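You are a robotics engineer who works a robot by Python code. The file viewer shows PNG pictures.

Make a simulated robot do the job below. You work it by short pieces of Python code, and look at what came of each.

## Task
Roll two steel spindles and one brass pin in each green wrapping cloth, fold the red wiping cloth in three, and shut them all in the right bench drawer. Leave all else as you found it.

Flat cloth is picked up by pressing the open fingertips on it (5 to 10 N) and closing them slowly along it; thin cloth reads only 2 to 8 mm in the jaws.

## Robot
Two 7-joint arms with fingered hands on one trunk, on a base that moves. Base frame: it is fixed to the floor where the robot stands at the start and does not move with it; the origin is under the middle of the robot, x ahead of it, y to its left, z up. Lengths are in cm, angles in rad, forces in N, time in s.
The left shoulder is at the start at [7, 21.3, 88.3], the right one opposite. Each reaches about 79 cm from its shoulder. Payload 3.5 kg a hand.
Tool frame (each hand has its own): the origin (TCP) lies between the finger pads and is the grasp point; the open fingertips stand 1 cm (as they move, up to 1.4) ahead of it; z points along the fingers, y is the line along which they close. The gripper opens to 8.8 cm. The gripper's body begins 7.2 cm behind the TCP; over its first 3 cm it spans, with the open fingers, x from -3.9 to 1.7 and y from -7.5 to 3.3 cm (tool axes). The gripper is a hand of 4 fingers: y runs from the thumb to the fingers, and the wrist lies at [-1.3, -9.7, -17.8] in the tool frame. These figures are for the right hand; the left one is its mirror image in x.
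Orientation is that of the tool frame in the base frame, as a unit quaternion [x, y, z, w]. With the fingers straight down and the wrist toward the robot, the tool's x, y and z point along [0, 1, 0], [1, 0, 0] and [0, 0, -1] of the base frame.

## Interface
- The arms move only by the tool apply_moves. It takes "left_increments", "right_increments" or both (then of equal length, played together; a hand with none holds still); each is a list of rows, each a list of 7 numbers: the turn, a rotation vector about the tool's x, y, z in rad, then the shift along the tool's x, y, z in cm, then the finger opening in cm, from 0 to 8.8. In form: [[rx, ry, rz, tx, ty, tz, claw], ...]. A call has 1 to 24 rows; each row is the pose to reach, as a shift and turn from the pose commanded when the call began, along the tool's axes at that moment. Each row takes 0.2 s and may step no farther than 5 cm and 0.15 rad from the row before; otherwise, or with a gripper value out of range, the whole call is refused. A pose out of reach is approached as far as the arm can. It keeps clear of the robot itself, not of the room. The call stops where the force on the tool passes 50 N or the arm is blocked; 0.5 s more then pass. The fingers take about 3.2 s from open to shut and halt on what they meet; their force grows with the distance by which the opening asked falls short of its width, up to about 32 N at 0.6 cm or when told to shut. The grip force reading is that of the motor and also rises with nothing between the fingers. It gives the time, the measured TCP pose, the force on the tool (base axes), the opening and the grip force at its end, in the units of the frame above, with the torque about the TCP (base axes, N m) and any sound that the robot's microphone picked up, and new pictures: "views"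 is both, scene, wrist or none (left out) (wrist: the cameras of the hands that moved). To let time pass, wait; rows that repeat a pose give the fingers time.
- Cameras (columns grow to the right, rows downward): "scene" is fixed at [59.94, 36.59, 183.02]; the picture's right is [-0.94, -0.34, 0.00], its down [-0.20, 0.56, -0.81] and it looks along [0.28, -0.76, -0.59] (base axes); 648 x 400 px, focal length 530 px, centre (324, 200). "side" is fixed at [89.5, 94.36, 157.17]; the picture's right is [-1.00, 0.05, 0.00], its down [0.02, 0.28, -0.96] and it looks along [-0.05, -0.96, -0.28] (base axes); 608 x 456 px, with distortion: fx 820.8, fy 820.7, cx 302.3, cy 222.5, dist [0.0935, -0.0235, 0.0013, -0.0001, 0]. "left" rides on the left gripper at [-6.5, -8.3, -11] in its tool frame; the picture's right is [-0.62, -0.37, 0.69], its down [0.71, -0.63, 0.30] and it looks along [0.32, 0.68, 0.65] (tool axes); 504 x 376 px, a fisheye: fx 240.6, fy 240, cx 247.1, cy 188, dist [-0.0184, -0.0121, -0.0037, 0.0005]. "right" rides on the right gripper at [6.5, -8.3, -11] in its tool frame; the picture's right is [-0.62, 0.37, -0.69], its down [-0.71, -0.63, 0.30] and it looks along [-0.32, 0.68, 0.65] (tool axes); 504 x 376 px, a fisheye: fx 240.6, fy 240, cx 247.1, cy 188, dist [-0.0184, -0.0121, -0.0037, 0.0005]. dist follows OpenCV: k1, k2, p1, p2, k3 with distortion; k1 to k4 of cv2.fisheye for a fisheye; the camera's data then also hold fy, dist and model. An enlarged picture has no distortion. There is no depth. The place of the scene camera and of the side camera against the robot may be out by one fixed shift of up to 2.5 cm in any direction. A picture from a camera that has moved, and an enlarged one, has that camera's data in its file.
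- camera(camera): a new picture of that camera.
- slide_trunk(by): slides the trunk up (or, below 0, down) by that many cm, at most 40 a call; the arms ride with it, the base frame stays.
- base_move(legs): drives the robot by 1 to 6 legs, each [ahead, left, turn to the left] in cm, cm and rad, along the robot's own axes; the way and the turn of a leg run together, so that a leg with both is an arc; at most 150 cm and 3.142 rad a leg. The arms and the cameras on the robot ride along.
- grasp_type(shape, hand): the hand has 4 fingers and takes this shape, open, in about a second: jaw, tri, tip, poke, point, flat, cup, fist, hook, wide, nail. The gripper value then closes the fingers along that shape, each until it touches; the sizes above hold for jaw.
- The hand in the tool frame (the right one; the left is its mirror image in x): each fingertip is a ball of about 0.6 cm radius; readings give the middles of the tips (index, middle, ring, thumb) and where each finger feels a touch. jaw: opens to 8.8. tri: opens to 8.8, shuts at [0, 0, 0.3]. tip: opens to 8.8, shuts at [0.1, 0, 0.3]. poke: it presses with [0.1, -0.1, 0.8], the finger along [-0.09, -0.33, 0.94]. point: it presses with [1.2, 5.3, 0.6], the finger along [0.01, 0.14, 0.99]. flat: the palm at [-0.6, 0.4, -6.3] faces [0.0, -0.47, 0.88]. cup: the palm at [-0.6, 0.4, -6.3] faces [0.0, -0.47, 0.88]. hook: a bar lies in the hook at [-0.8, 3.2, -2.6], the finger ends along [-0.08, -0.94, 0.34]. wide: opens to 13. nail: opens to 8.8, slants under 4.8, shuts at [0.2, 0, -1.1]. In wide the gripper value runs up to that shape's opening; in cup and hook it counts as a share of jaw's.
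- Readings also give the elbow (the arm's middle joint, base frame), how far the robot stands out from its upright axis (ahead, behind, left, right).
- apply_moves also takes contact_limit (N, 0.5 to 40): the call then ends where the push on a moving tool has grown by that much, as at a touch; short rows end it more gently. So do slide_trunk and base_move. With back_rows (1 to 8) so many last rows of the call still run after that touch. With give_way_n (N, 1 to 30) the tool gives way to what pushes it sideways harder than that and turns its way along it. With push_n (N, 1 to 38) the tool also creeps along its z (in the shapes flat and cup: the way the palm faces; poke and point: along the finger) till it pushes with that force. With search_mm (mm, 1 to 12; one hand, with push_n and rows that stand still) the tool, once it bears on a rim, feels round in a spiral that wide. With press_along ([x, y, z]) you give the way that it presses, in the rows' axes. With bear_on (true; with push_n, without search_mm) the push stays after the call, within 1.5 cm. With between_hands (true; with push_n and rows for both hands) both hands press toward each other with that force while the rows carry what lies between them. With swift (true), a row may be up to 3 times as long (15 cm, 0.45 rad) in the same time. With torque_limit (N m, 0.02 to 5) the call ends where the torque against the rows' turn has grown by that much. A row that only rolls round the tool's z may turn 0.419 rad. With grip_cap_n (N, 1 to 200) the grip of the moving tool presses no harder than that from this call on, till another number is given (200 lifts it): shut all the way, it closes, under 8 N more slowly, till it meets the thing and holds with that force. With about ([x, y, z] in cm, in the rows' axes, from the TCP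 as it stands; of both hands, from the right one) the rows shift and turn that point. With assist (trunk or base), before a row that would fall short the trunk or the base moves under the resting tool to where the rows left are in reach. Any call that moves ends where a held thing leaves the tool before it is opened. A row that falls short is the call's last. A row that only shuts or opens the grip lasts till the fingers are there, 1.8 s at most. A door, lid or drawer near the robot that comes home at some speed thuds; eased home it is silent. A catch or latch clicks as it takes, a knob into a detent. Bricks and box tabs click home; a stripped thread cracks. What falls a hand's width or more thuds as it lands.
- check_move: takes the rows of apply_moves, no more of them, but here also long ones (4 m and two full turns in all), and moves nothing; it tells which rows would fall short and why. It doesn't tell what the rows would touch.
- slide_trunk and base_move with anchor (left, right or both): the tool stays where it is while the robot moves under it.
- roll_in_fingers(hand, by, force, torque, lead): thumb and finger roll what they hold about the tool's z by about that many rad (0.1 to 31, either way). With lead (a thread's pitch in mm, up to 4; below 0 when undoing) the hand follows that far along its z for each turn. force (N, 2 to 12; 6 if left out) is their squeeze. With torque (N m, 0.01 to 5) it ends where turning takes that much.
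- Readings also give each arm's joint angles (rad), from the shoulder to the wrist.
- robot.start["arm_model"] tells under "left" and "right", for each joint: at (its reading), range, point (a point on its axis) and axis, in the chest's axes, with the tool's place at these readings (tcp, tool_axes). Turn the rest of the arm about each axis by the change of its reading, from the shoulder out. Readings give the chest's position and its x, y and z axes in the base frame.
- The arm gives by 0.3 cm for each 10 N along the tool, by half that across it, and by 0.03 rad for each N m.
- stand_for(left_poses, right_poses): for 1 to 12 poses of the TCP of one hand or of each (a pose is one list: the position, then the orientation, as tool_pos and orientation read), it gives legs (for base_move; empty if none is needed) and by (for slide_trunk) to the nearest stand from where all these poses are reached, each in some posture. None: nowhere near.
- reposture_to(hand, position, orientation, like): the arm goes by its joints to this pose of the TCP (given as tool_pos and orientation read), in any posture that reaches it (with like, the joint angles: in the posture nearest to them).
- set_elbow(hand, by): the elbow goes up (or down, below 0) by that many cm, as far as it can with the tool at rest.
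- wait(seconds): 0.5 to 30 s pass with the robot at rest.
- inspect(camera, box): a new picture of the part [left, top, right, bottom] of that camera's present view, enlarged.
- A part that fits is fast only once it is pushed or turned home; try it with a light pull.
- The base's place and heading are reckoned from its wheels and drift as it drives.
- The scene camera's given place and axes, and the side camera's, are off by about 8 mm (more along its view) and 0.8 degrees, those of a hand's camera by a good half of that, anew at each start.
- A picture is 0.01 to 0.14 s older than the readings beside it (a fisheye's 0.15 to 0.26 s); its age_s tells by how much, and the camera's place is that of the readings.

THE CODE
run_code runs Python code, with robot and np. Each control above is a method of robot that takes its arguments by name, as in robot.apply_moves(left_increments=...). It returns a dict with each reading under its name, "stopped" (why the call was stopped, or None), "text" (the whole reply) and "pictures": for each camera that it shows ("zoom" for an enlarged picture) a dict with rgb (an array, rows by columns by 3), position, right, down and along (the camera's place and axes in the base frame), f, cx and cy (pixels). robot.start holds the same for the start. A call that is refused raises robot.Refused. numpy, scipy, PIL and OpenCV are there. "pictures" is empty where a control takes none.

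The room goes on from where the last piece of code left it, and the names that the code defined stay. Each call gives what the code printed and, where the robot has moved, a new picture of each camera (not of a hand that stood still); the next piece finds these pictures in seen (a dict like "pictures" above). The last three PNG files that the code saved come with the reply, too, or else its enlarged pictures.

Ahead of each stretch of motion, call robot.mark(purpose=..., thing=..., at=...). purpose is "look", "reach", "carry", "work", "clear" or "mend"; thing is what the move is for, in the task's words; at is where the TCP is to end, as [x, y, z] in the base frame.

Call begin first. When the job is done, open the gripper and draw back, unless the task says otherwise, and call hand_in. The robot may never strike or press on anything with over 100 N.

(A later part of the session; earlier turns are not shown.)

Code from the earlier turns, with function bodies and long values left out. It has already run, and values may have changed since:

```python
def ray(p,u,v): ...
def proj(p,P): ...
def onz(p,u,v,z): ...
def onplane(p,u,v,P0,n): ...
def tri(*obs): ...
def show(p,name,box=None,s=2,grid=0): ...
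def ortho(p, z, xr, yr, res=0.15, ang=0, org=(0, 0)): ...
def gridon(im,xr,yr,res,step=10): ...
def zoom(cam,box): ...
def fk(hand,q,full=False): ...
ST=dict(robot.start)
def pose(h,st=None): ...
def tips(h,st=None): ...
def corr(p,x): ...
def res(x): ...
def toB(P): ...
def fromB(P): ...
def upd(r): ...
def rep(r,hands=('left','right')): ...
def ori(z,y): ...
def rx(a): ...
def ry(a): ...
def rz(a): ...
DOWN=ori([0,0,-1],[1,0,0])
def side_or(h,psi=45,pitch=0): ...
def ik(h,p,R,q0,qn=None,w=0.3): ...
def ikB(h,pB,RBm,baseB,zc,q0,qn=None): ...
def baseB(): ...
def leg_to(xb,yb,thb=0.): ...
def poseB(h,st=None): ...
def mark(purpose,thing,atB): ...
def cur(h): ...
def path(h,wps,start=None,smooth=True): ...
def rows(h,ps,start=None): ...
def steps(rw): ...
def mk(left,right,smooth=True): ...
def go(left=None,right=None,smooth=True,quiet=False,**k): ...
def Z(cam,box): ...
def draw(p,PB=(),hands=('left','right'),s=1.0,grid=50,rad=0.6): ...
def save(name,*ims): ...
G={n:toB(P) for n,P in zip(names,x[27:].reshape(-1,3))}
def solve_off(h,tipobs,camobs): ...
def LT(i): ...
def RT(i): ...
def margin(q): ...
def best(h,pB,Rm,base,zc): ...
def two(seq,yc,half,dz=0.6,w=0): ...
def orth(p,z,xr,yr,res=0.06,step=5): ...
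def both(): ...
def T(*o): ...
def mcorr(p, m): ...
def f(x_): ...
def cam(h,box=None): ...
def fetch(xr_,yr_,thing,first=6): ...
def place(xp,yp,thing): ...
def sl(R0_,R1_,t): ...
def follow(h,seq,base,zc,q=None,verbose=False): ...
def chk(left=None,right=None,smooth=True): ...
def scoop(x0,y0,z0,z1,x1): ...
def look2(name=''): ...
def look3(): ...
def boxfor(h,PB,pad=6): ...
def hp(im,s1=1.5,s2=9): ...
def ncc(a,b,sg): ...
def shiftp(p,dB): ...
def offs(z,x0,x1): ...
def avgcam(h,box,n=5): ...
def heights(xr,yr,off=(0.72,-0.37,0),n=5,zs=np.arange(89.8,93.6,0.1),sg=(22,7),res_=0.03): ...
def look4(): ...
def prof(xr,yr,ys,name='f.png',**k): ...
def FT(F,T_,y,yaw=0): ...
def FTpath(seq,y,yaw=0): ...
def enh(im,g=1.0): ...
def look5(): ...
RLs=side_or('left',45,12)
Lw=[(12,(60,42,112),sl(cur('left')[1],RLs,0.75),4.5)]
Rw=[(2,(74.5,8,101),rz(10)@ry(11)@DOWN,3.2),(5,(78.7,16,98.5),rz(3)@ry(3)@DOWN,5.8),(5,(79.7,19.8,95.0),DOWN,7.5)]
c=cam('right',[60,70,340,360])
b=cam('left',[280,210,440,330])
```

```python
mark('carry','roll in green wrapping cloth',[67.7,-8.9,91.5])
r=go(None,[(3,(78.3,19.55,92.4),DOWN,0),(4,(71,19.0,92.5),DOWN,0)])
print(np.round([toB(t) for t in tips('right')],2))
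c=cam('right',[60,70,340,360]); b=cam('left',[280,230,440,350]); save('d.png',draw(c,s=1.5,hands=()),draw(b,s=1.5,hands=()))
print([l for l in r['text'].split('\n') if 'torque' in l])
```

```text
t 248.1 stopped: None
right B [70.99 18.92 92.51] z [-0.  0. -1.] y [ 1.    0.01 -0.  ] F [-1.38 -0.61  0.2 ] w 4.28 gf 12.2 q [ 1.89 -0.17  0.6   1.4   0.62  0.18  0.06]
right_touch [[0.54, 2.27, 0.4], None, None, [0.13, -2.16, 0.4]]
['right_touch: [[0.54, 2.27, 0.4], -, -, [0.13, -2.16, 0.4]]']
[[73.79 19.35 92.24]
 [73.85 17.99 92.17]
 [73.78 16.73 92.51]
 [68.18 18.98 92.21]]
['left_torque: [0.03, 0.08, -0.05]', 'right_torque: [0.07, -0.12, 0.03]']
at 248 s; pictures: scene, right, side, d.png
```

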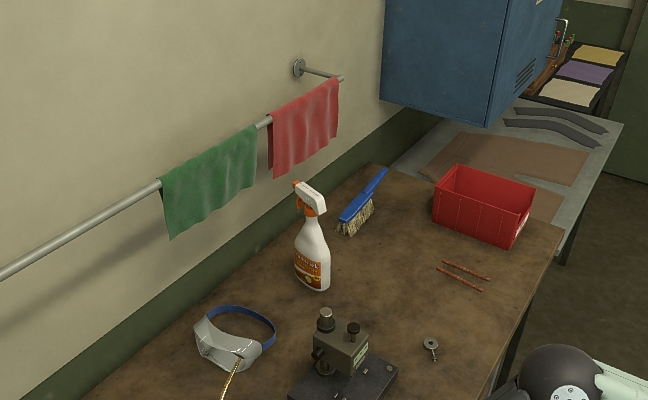

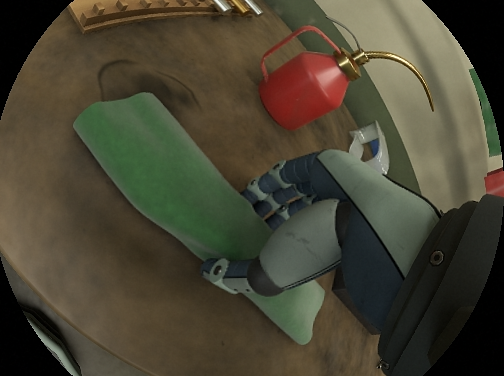

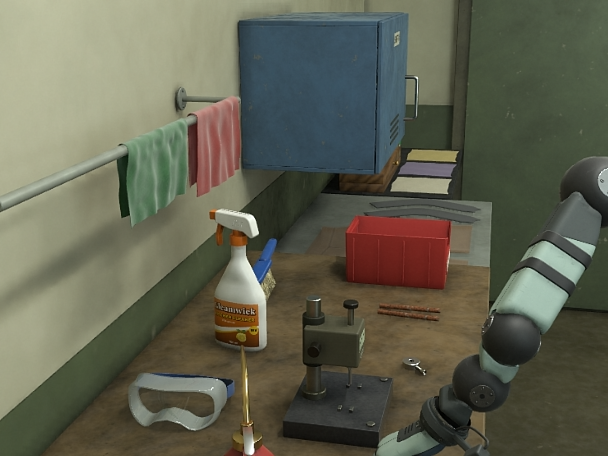

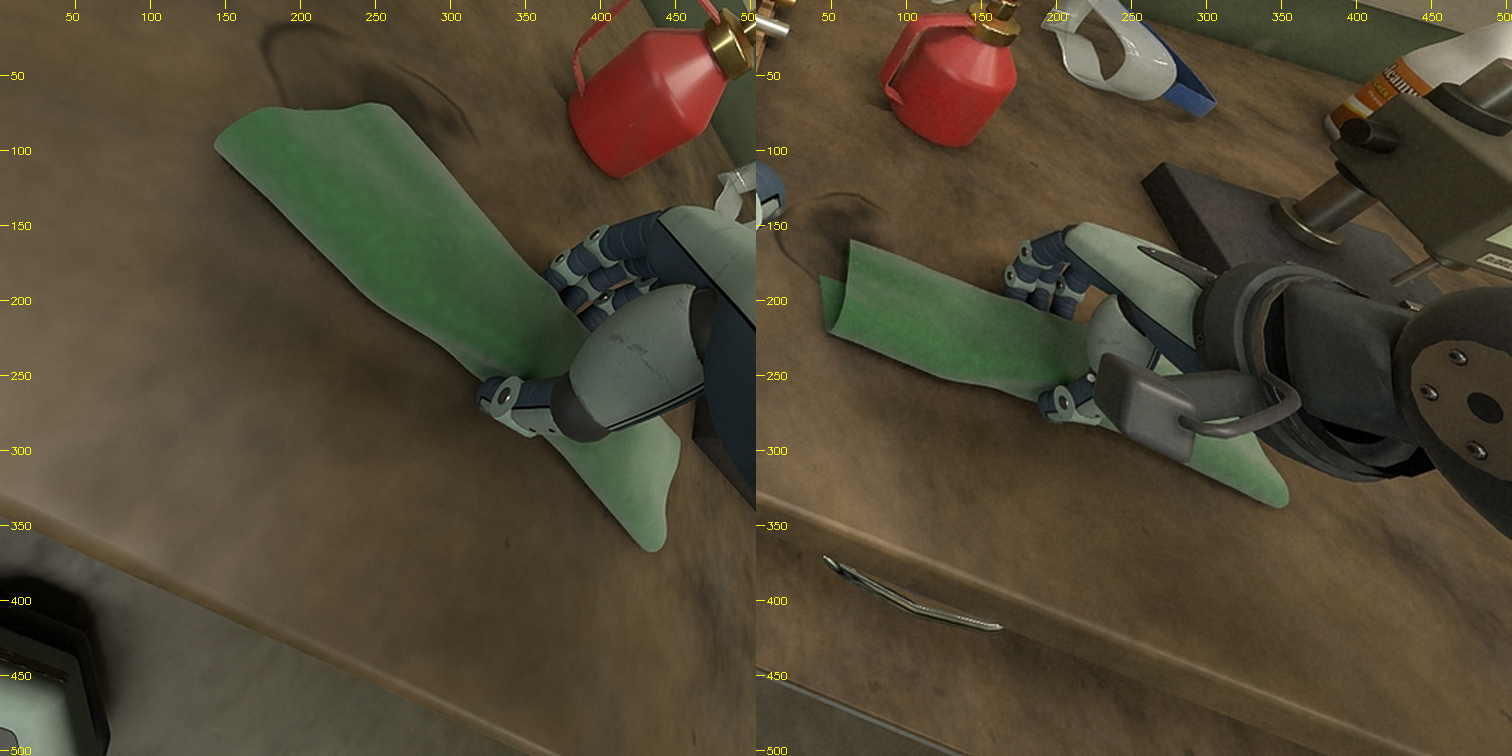

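```python
mark('mend','roll in green wrapping cloth',[70.5,18.9,91.2])
r=go(None,[(3,(70.7,18.9,91.7),DOWN,5.2),(2,(70.7,18.9,91.2),DOWN,5.4)],smooth=False)
print(np.round([toB(t) for t in tips('right')],2))
c=cam('right',[60,70,340,360]); b=cam('left',[280,230,440,350]); save('d.png',draw(c,s=1.5,hands=()),draw(b,s=1.5,hands=()))
```

```text
t 249.6 stopped: None
right B [70.81 18.86 91.31] z [ 0.01 -0.   -1.  ] y [ 1.   -0.    0.01] F [-1.12 -1.16  3.4 ] w 5.37 gf 0.1 q [ 1.86 -0.18  0.59  1.38  0.62  0.21  0.08]
right_touch [[0.78, 3.48, 1.07], [-0.65, 3.2, 0.99], None, [0.32, -3.85, 1.04]]
['right_touch: [[0.78, 3.48, 1.07], [-0.65, 3.2, 0.99], -, [0.32, -3.85, 1.04]]']
[[74.03 19.31 90.97]
 [74.09 17.96 91.03]
 [74.18 16.49 91.31]
 [67.35 18.81 91.02]]
at 250 s; pictures: scene, right, side, d.png
```

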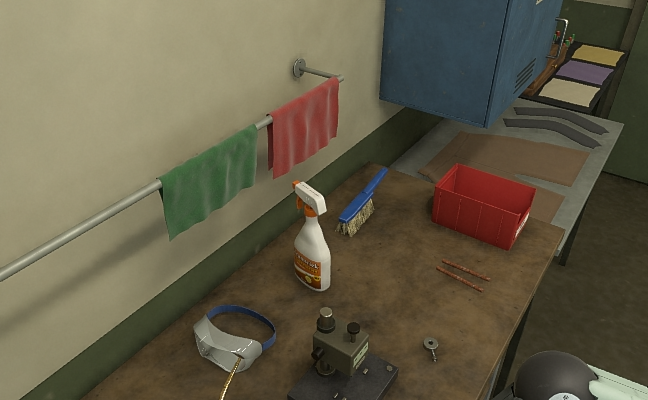

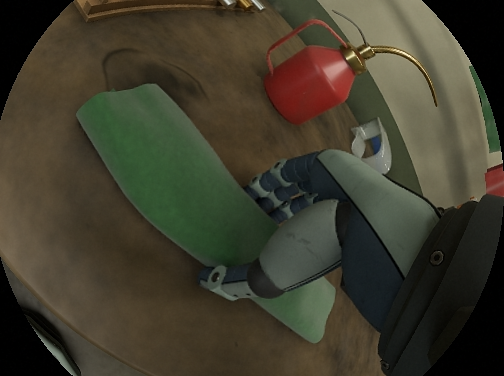

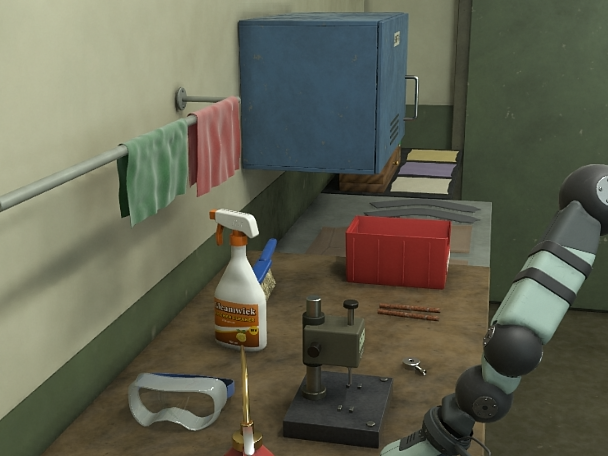

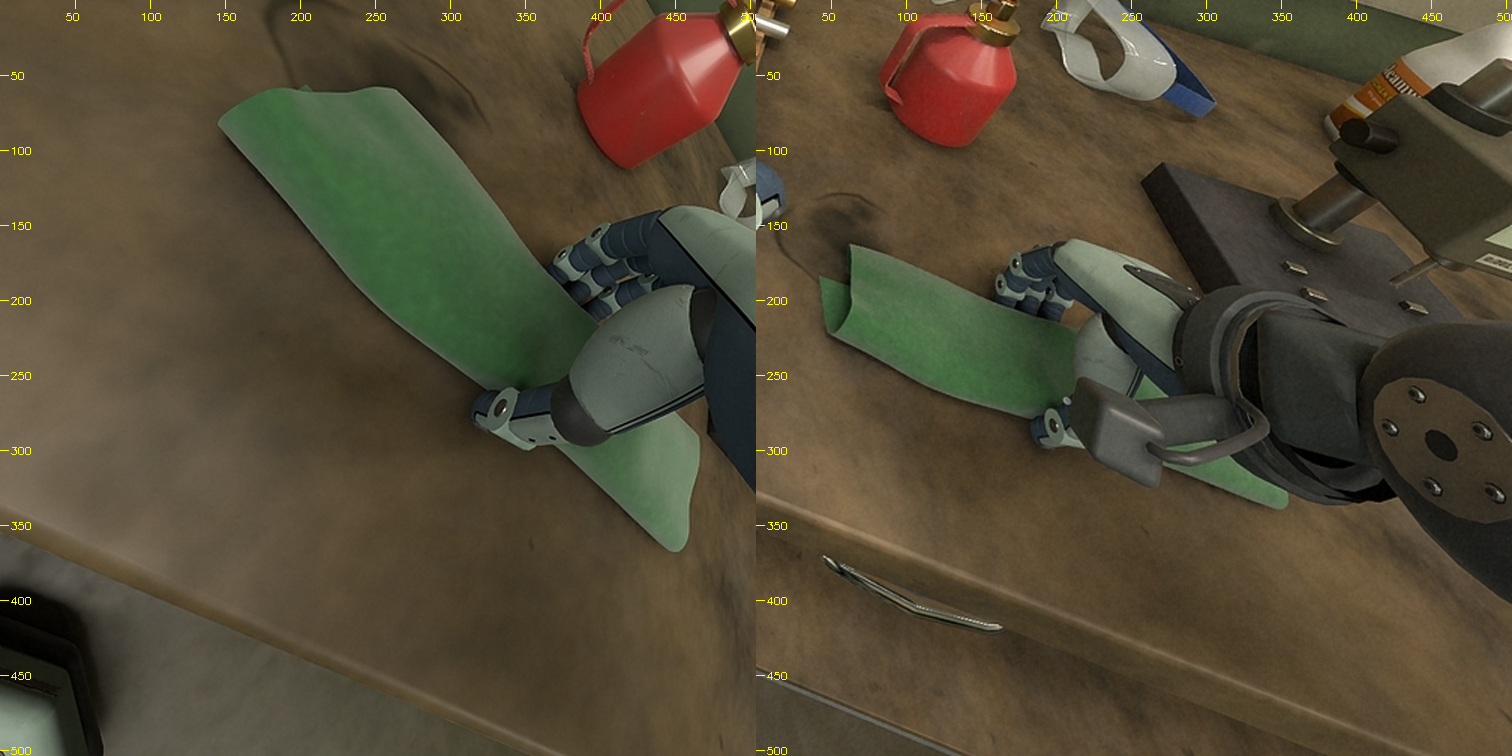

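```python
r=go(None,[(1,(70.7,18.9,91.12),DOWN,5.0),(1,None,None,0),(1,None,None,0)],grip_cap_n=200,smooth=False)
print(np.round([toB(t) for t in tips('right')],2))
c=cam('right',[60,70,340,360]); b=cam('left',[280,230,440,350]); save('d.png',draw(c,s=1.5,hands=()),draw(b,s=1.5,hands=()))
```

```text
t 250.9 stopped: None
right B [70.85 18.89 91.3 ] z [ 0.01  0.   -1.  ] y [ 1.   -0.    0.01] F [ 1.21 -0.58  5.6 ] w 3.84 gf 32.2 q [ 1.86 -0.18  0.59  1.38  0.62  0.21  0.07]
right_touch [[0.5, 2.83, 0.5], [-0.85, 2.91, 0.87], None, [0.3, -2.89, 0.81]]
['right_touch: [[0.5, 2.83, 0.5], [-0.85, 2.91, 0.87], -, [0.3, -2.89, 0.81]]']
[[73.77 19.27 91.05]
 [73.95 18.04 90.96]
 [73.89 16.6  91.38]
 [67.93 18.92 90.92]]
at 252 s; pictures: scene, right, side, d.png
```

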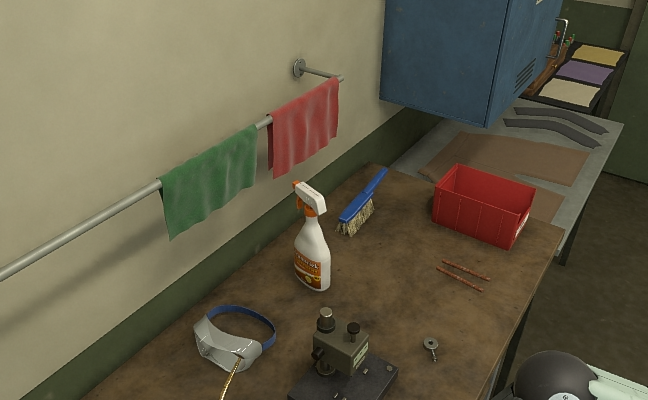

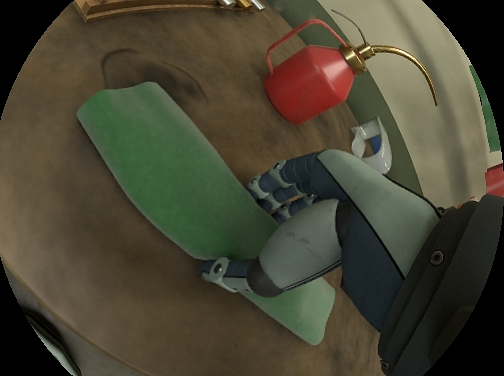

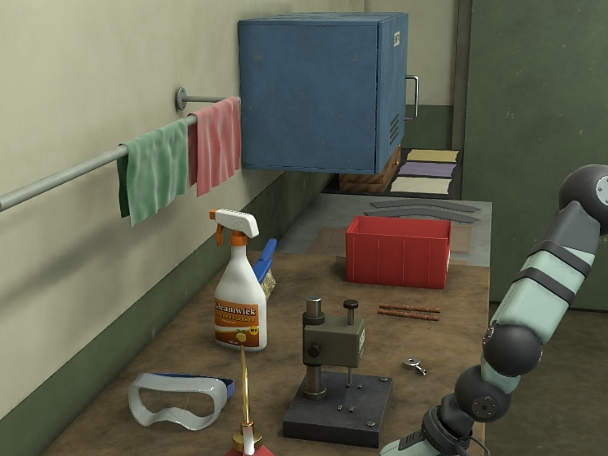

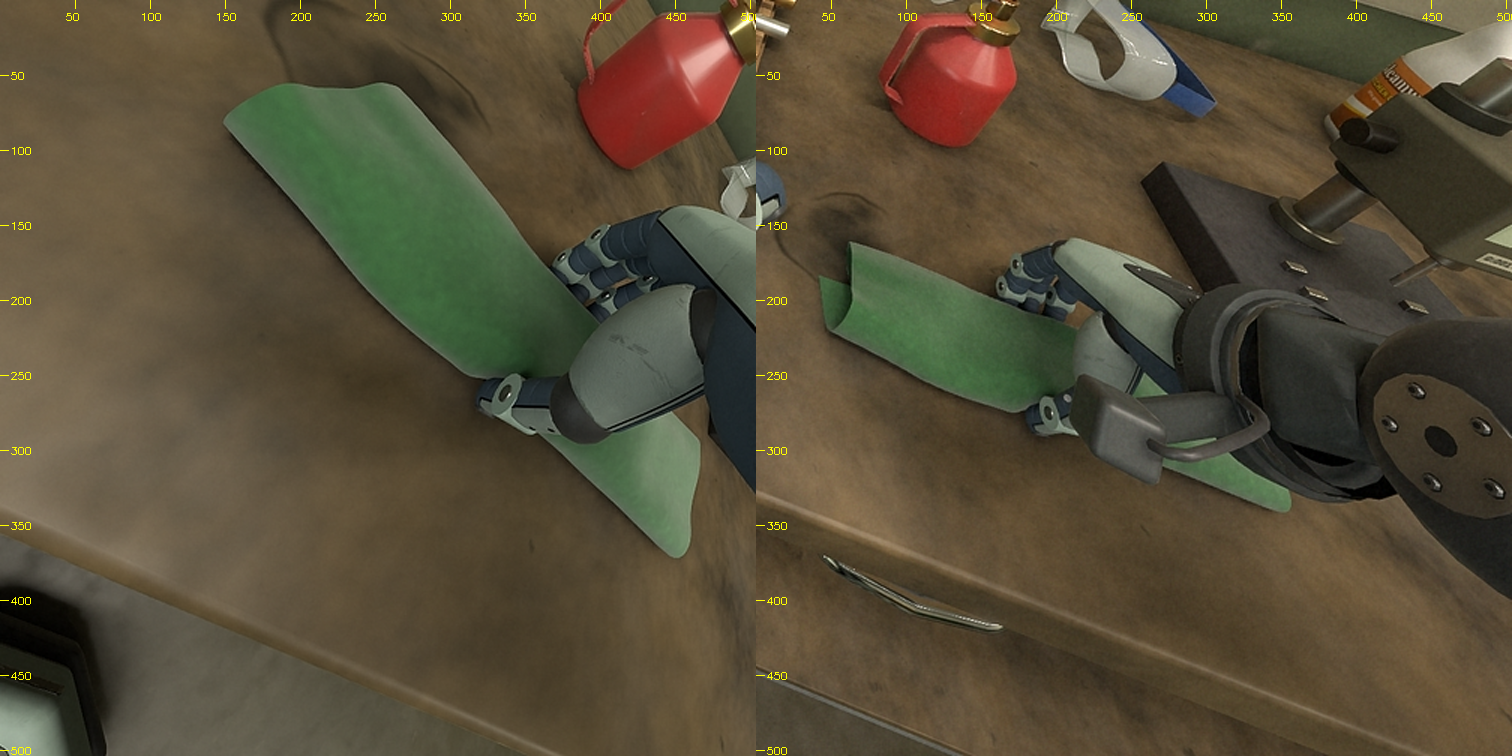

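```python
mark('carry','roll in green wrapping cloth',[67.7,-8.9,91.5])
r=go(None,[(4,(70.2,18.6,92.6),DOWN,0),(2,None,None,0)],smooth=False)
print(np.round([toB(t) for t in tips('right')],2))
c=cam('right',[60,70,340,360]); b=cam('left',[280,230,440,350]); save('d.png',draw(c,s=1.5,hands=()),draw(b,s=1.5,hands=()))
print([l for l in r['text'].split('\n') if 'torque' in l or 'mean' in l])
```

```text
t 253.5 stopped: None
right B [70.03 18.66 92.04] z [-0.01  0.   -1.  ] y [ 1.   -0.   -0.01] F [-0.16 -0.88 -6.5 ] w 3.6 gf 32.1 q [ 1.9  -0.17  0.6   1.44  0.63  0.2   0.09]
right_touch [[0.51, 2.46, 0.23], None, None, [0.14, -2.45, 0.22]]
['right_touch: [[0.51, 2.46, 0.23], -, -, [0.14, -2.45, 0.22]]']
[[72.91 19.14 91.69]
 [72.9  17.72 91.58]
 [72.93 16.39 92.06]
 [67.12 18.72 91.79]]
['left_mean force: [1.66, -1.04, -0.61]', 'left_torque: [0.0, 0.04, -0.07]', 'right_mean force: [-0.32, -0.85, -6.49]', 'right_torque: [0.1, -0.1, 0.06]']
at 254 s; pictures: scene, right, side, d.png
```

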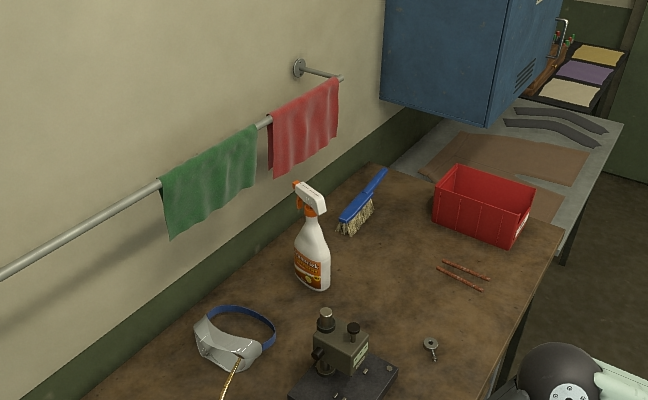

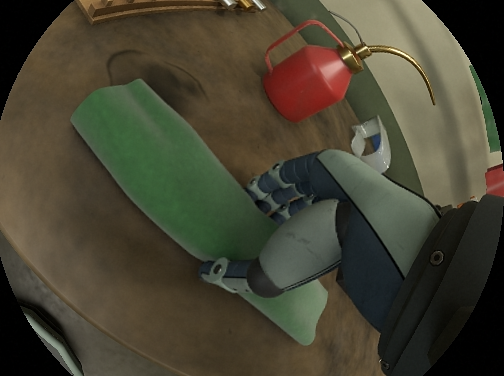

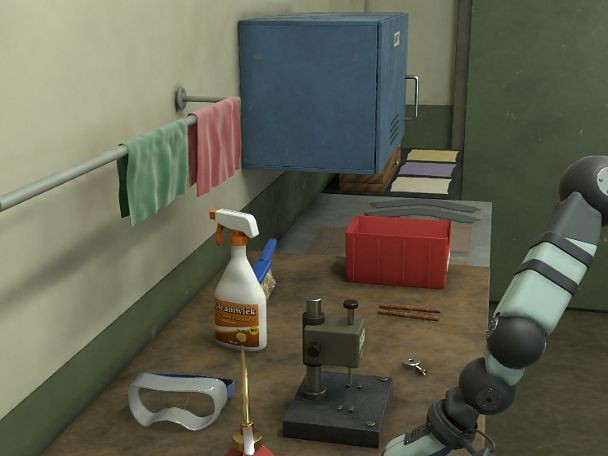

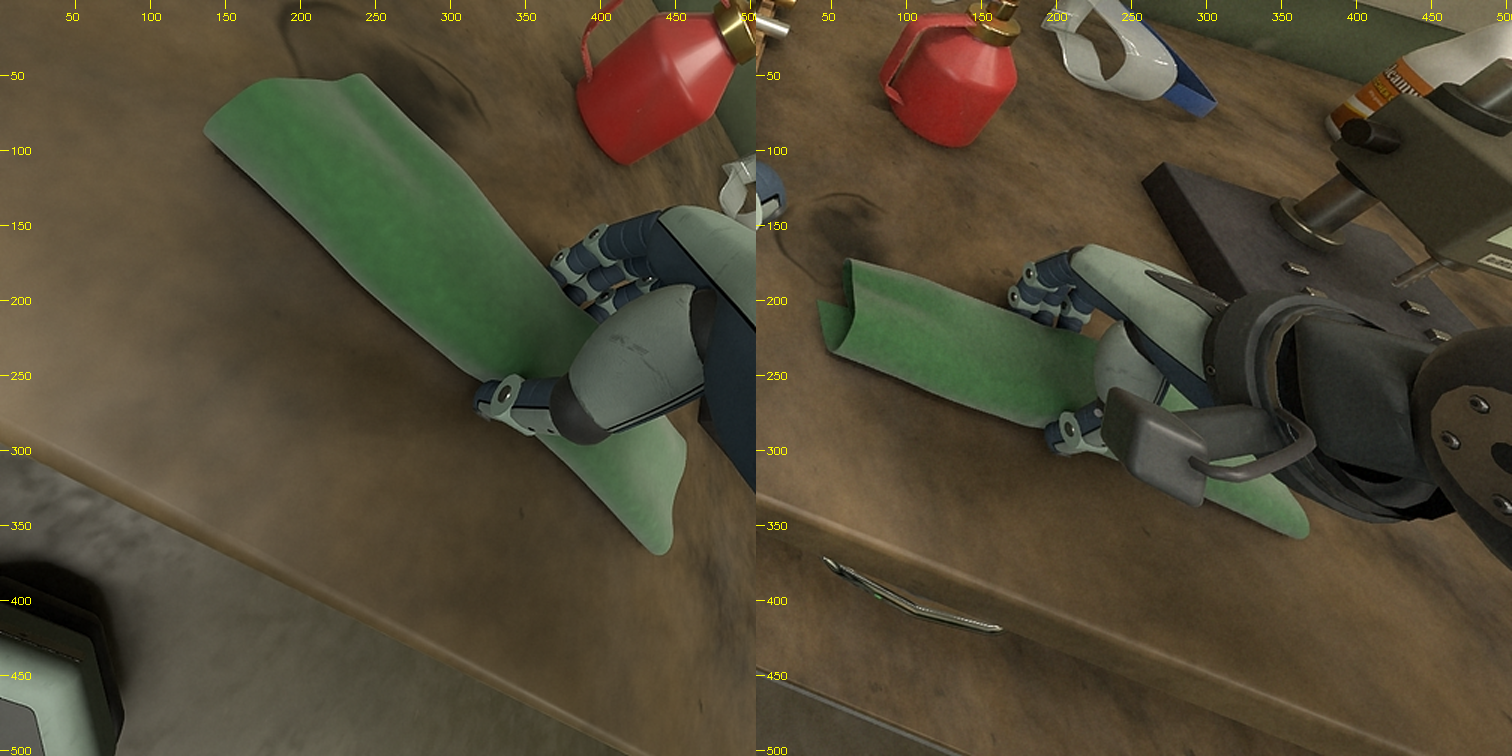

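```python
r=go(None,[(3,(68.8,15,93.2),DOWN,0),(9,(68.3,-8.9,93.2),DOWN,0)])
print(np.round([toB(t) for t in tips('right')],2))
c=cam('right',[60,70,340,360]); s=Z('side',[380,330,500,440]); save('d.png',draw(c,s=1.5,hands=()),draw(s,s=1.5,hands=()))
print([l for l in r['text'].split('\n') if 'torque' in l or 'mean' in l])
```

```text
t 257.7 stopped: None
right B [68.25 -8.98 93.55] z [-0. -0. -1.] y [ 1.  0. -0.] F [-0.66 -0.61 -6.4 ] w 3.54 gf 31.9 q [ 2.12  0.49  0.18  1.77  0.14  0.29 -0.47]
right_touch [[0.48, 2.39, 0.2], None, None, [0.13, -2.55, 0.16]]
['right_touch: [[0.48, 2.39, 0.2], -, -, [0.13, -2.55, 0.16]]']
[[ 71.    -8.44  93.27]
 [ 71.13  -9.9   93.13]
 [ 71.17 -11.23  93.61]
 [ 65.35  -8.93  93.26]]
['left_torque: [-0.01, 0.04, -0.09]', 'right_torque: [0.06, -0.12, 0.03]']
at 258 s; pictures: scene, right, side, d.png
```

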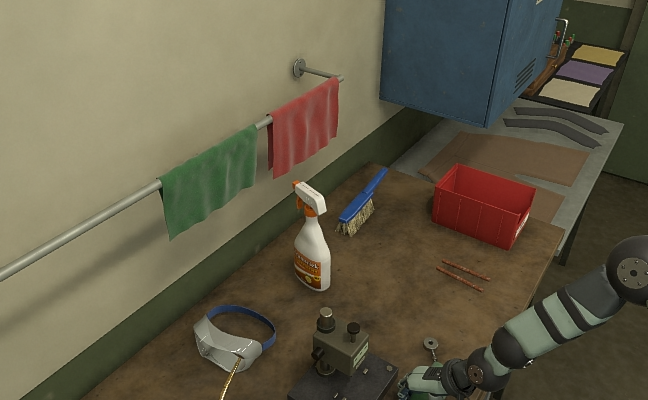

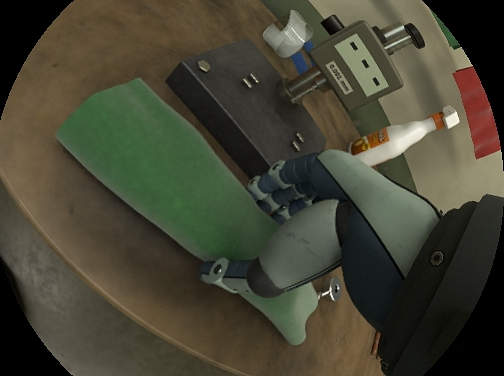

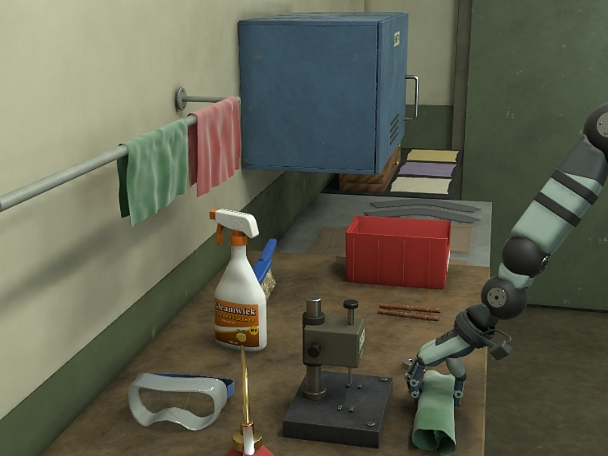

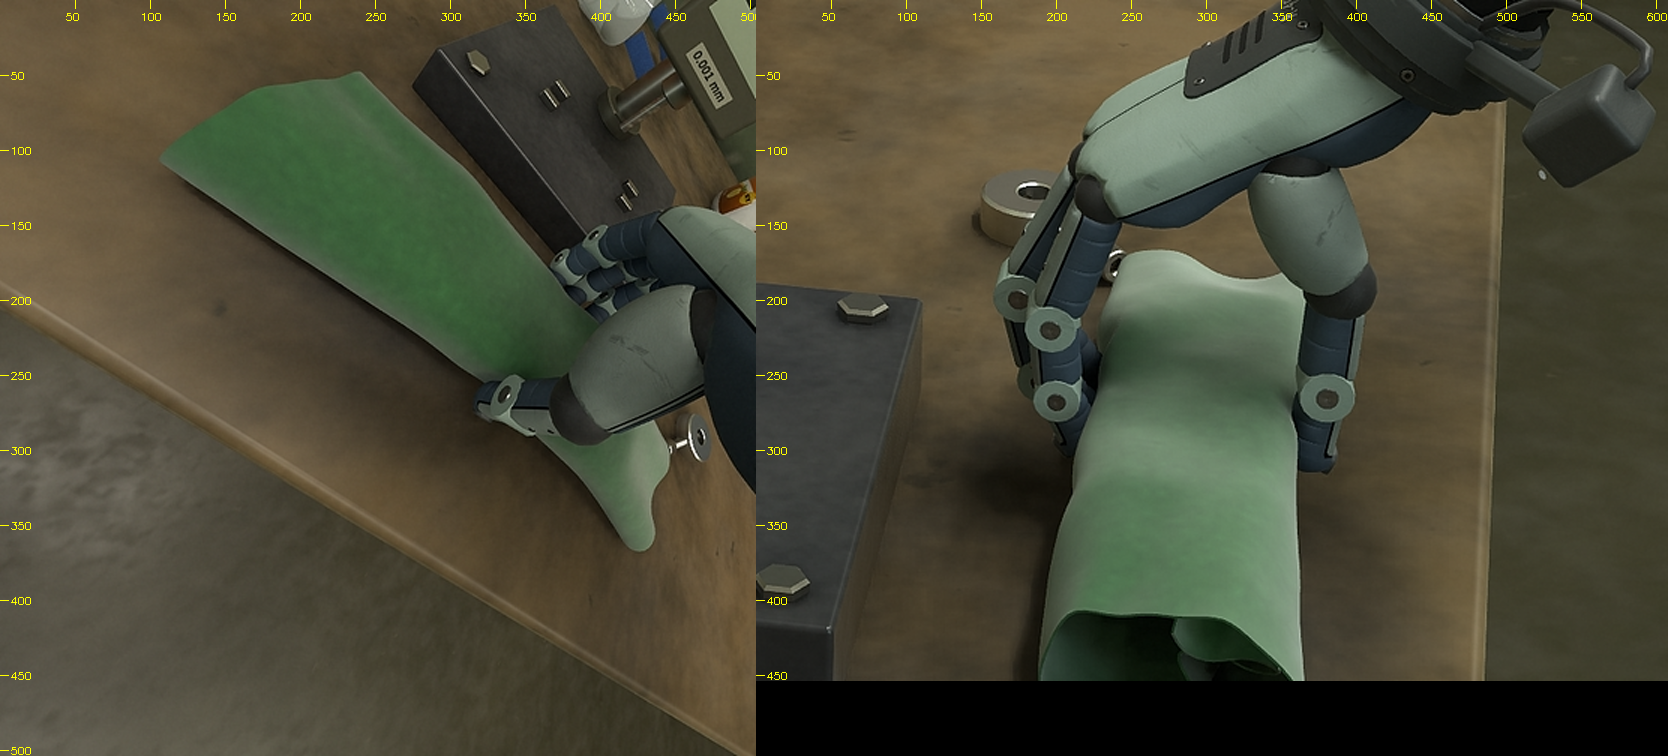

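```python
s=Z('side',[395,405,475,456]); save('d.png',enh(draw(s,s=1.8,hands=()),0.55).astype(np.uint8))
```

```text
at 258 s; pictures: d.png
```

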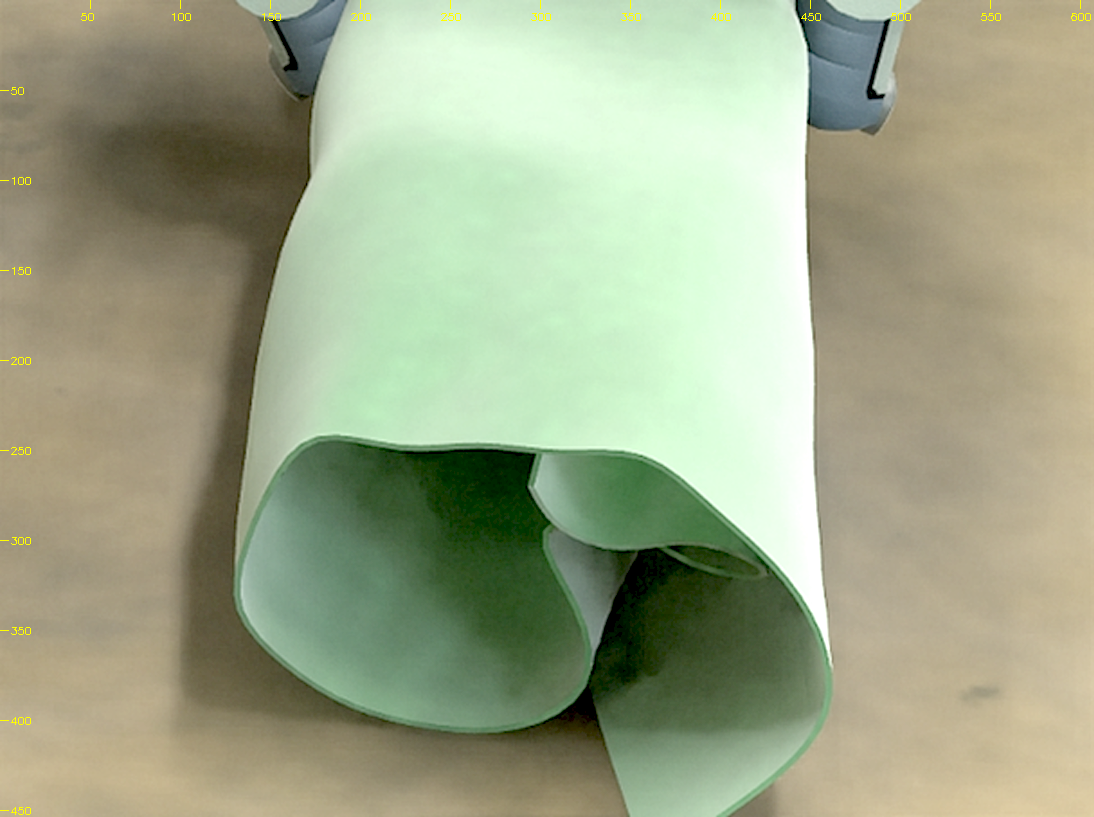

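```python
r=go(None,[(2,(67.7,-8.7,92.2),DOWN,0),(4,(67.2,-8.6,91.1),DOWN,0)],contact_limit=7,smooth=False)
p0=cur('right')[0]
mark('clear','roll in green wrapping cloth',p0+[0,0,8])
r=go(None,[(4,p0+[0,0,0.2],DOWN,6.2),(2,p0+[0,0,0.6],DOWN,7.0),(4,p0+[-1,0,8],DOWN,7.0)])
c=cam('right',[60,70,340,360]); s=Z('side',[395,365,485,456]); save('d.png',draw(c,s=1.5,hands=()),enh(draw(s,s=1.5,hands=()),0.7).astype(np.uint8))
```

```text
t 259.7 stopped: None
right B [67.27 -8.54 91.26] z [ 0.   -0.01 -1.  ] y [ 1. -0.  0.] F [ 0.65 -0.44 -2.  ] w 3.54 gf 32.1 q [ 2.06  0.48  0.19  1.78  0.12  0.36 -0.47]
right_touch [[0.51, 2.43, 0.28], [-0.72, 2.75, 0.87], None, [0.14, -2.59, 0.2]]
['right_touch: [[0.51, 2.43, 0.28], [-0.72, 2.75, 0.87], -, [0.14, -2.59, 0.2]]']
t 263.2 stopped: None
right B [66.21 -8.58 99.11] z [-0.    0.01 -1.  ] y [ 1.   -0.01 -0.  ] F [ 0.18 -0.99 -0.5 ] w 7.11 gf 0.1 q [ 2.33  0.5   0.15  1.93  0.21  0.25 -0.43]
at 263 s; pictures: scene, right, side, d.png
```

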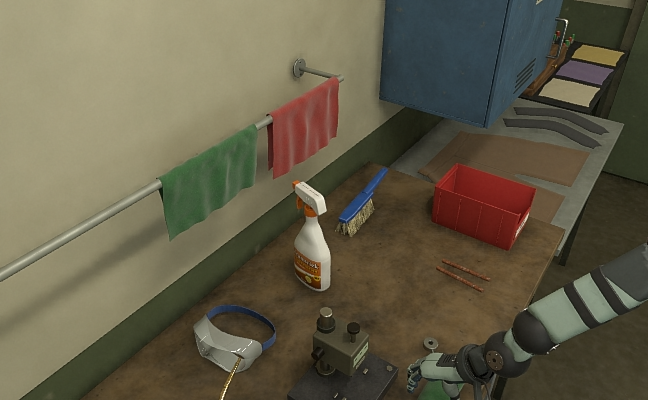

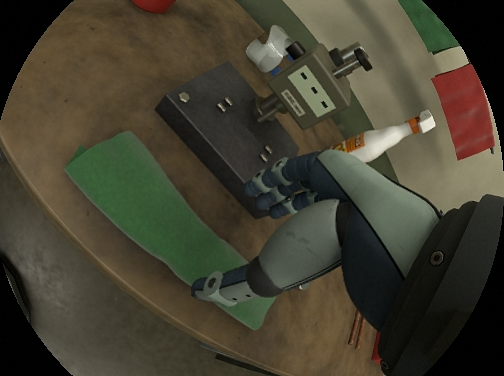

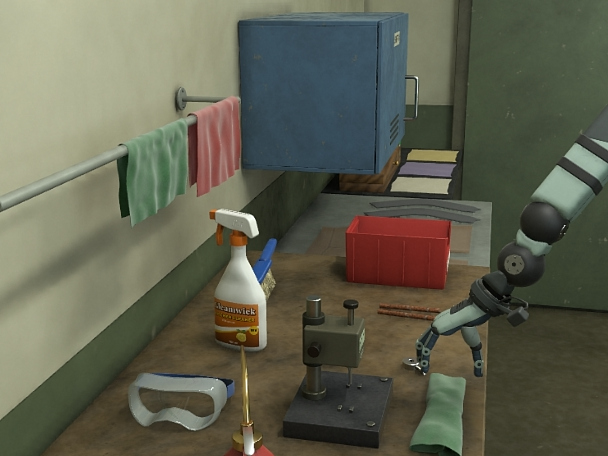

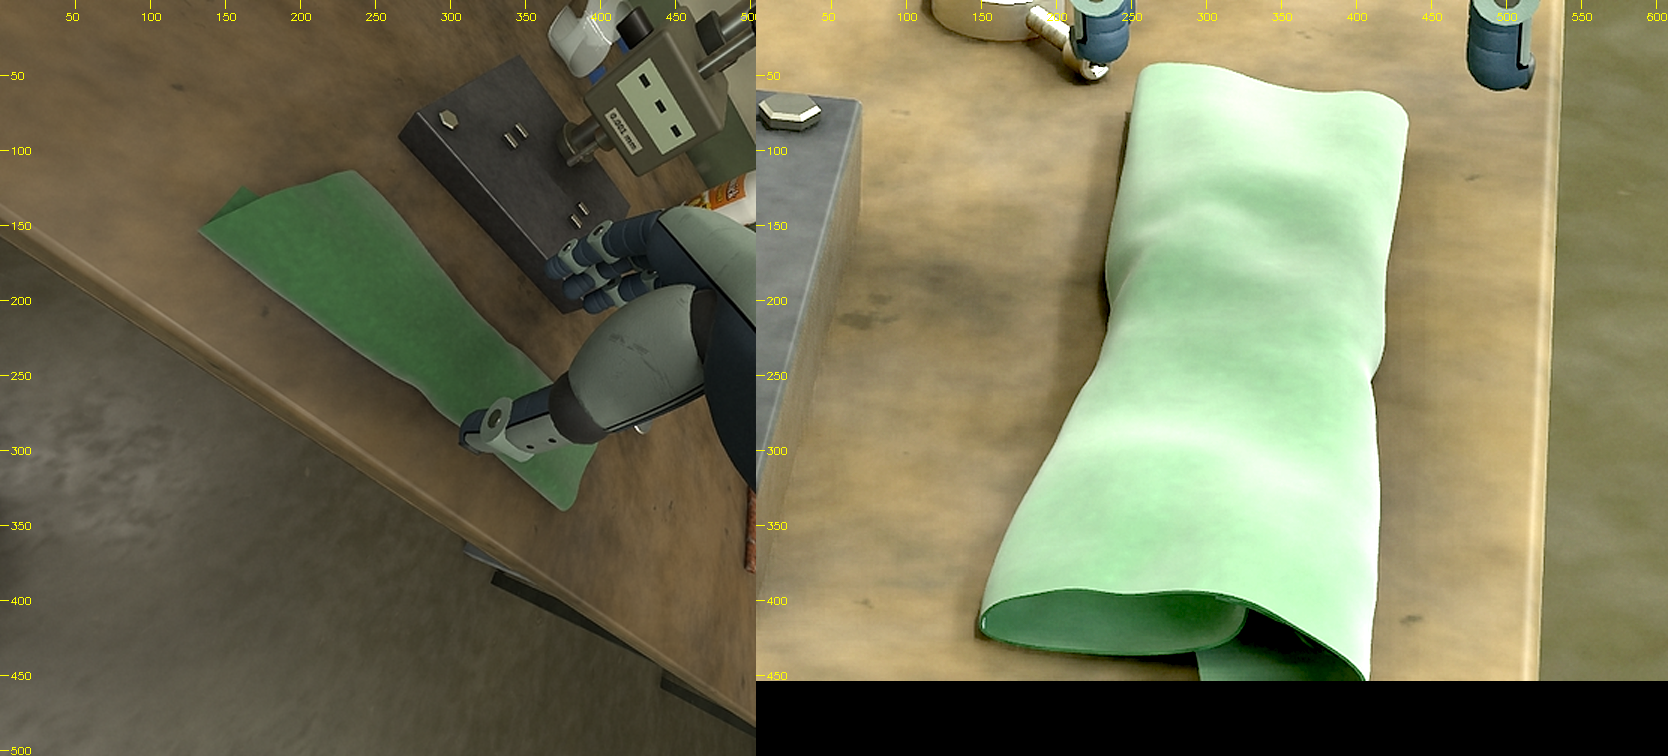

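```python
print({k:ST[k] for k in ST if 'chest' in k or 'trunk' in k})
OLr=side_or('left',45,12); ORr=side_or('right',42,12)
bb=baseB(); off=np.array([32-bb[0],-3.8-bb[1],0])
mark('reach','green wrapping cloth',[105,7.5,125.4])
Lw=[(18,np.array([105,7.5,125.4])-off,OLr,3.0)]
Rw=[(7,(67,-6,114),sl(cur('right')[1],ORr,0.4),5.0),(11,np.array([105.7,-16.3,126])-off,ORr,3.0)]
chk(Lw,Rw)
```

```text
{'trunk travel left (down, up)': [-81.6, 2.4], 'chest position': [17.98, 14.89, 125.25], 'chest axes': [[0.9591, -0.283, -0.0025], [0.283, 0.9591, -0.0005], [0.0025, -0.0003, 1.0]]}
{'left_increments': (18, (1.73, 0.023)), 'right_increments': (18, (3.25, 0.095))} ['every row is in reach']
at 263 s; pictures: scene, side
```

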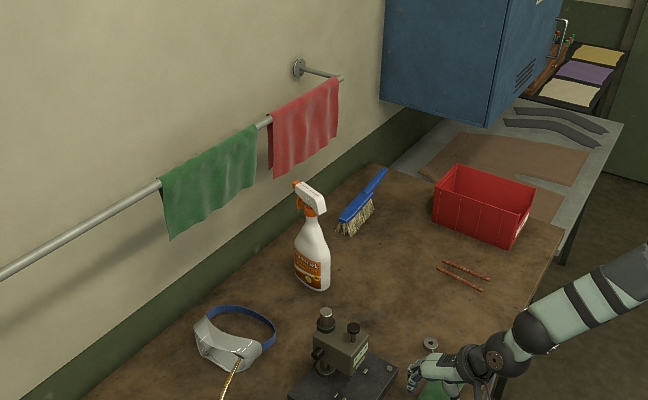

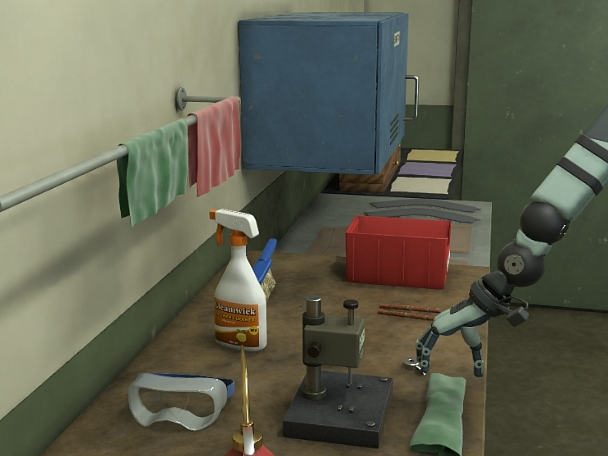

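```python
g2s=Z('scene',[150,115,290,250]); g2d=Z('side',[105,105,215,235])
Lw=[(15,np.array([105,7.5,125.4])-off,OLr,3.0)]
Rw=[(6,(67,-6,114),sl(cur('right')[1],ORr,0.4),5.0),(9,np.array([105.7,-16.3,126])-off,ORr,3.0)]
r=go(Lw,Rw)
print(toB(ST['left_elbow']),toB(ST['right_elbow']))
save('d.png',draw(g2s,[G['g2fL'],G['g2fR'],G['rfL']],s=1.2,hands=()),draw(g2d,[G['g2fL'],G['g2fR'],G['rfL']],s=1.2,hands=()))
```

```text
t 267.4 stopped: None
left B [ 85.87  30.8  125.42] z [ 0.69 -0.71 -0.15] y [ 0.69  0.71 -0.15] F [ 1.74 -0.95  0.  ] w 3.03 gf 0.1 q [2.14 0.5  0.86 1.52 0.27 0.55 0.81]
right B [ 86.4    7.2  126.05] z [ 0.73  0.67 -0.15] y [ 0.66 -0.74 -0.14] F [-0.41 -0.74  0.  ] w 2.99 gf 0.0 q [2.23 0.38 0.7  1.49 0.28 0.53 1.  ]
[ 43.72  52.69 138.1 ] [ 43.31 -11.35 140.69]
at 267 s; pictures: scene, right, left, side, d.png
```

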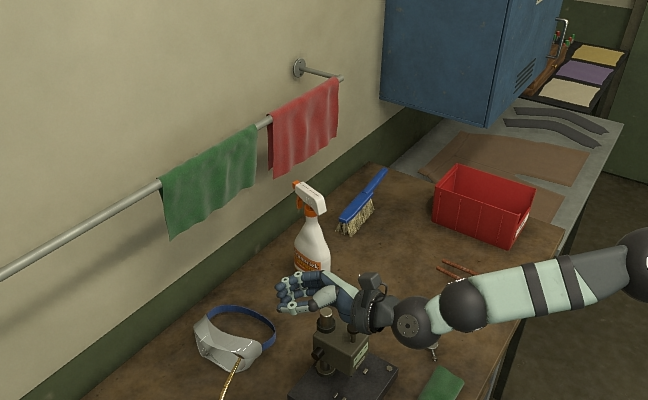

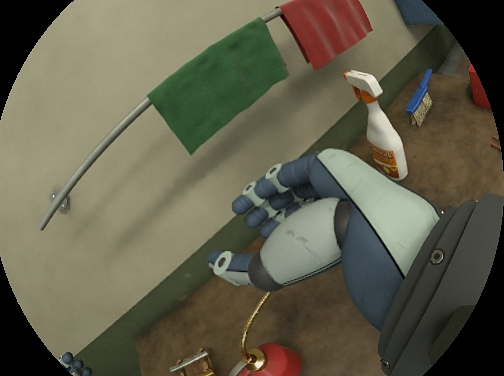

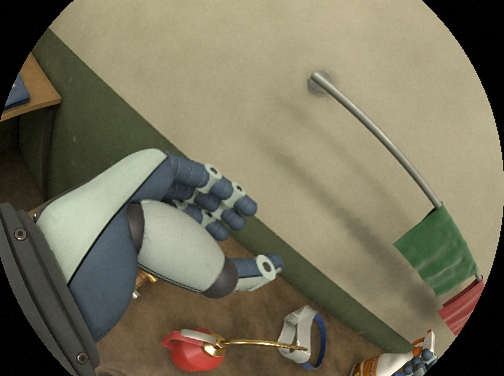

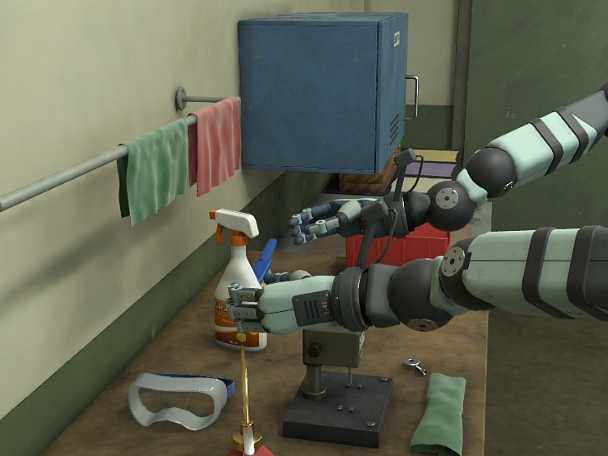

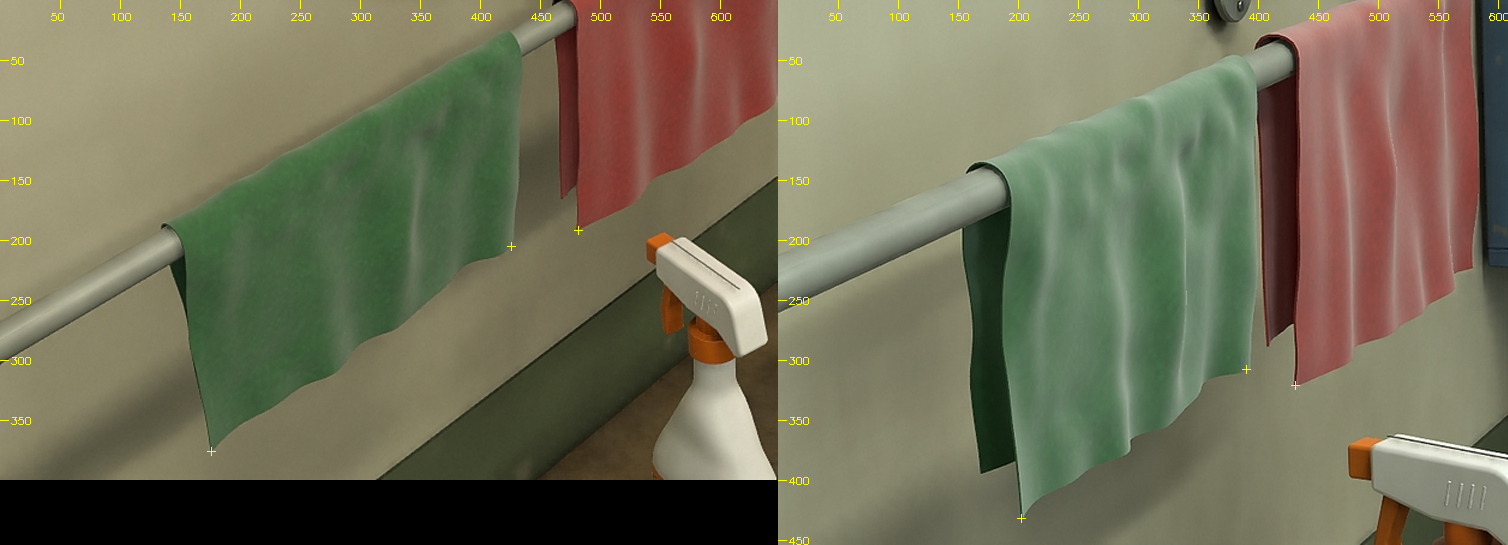

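```python
r=upd(robot.base_move(legs=[leg_to(32,-3.8)])); rep(r,['left','right']); print(baseB())
p1=Z('scene',[150,150,330,300]); p2=Z('side',[110,130,290,290])
p3=cam('left',[190,110,420,330]); p4=cam('right',[90,80,320,330])
PB=[G['g2fL'],G['g2fR'],G['rfL']]
save('d.png',draw(p1,PB,s=1.2),draw(p2,PB,s=1.2)); save('e.png',draw(p3,PB,s=1.4),draw(p4,PB,s=1.4))
```

```text
t 270.1 stopped: None
left B [105.07   7.95 125.39] z [ 0.69 -0.71 -0.15] y [ 0.69  0.71 -0.15] F [ 1.7  -1.17 -0.3 ] w 3.03 gf 0.1 q [2.14 0.5  0.86 1.52 0.27 0.55 0.81]
right B [105.64 -15.68 125.98] z [ 0.72  0.67 -0.15] y [ 0.66 -0.74 -0.14] F [-0.5  -0.77 -0.1 ] w 2.99 gf 0.1 q [2.23 0.38 0.7  1.49 0.28 0.53 1.  ]
[32.1  -3.96  0.  ]
at 270 s; pictures: scene, right, left, side, d.png, e.png
```

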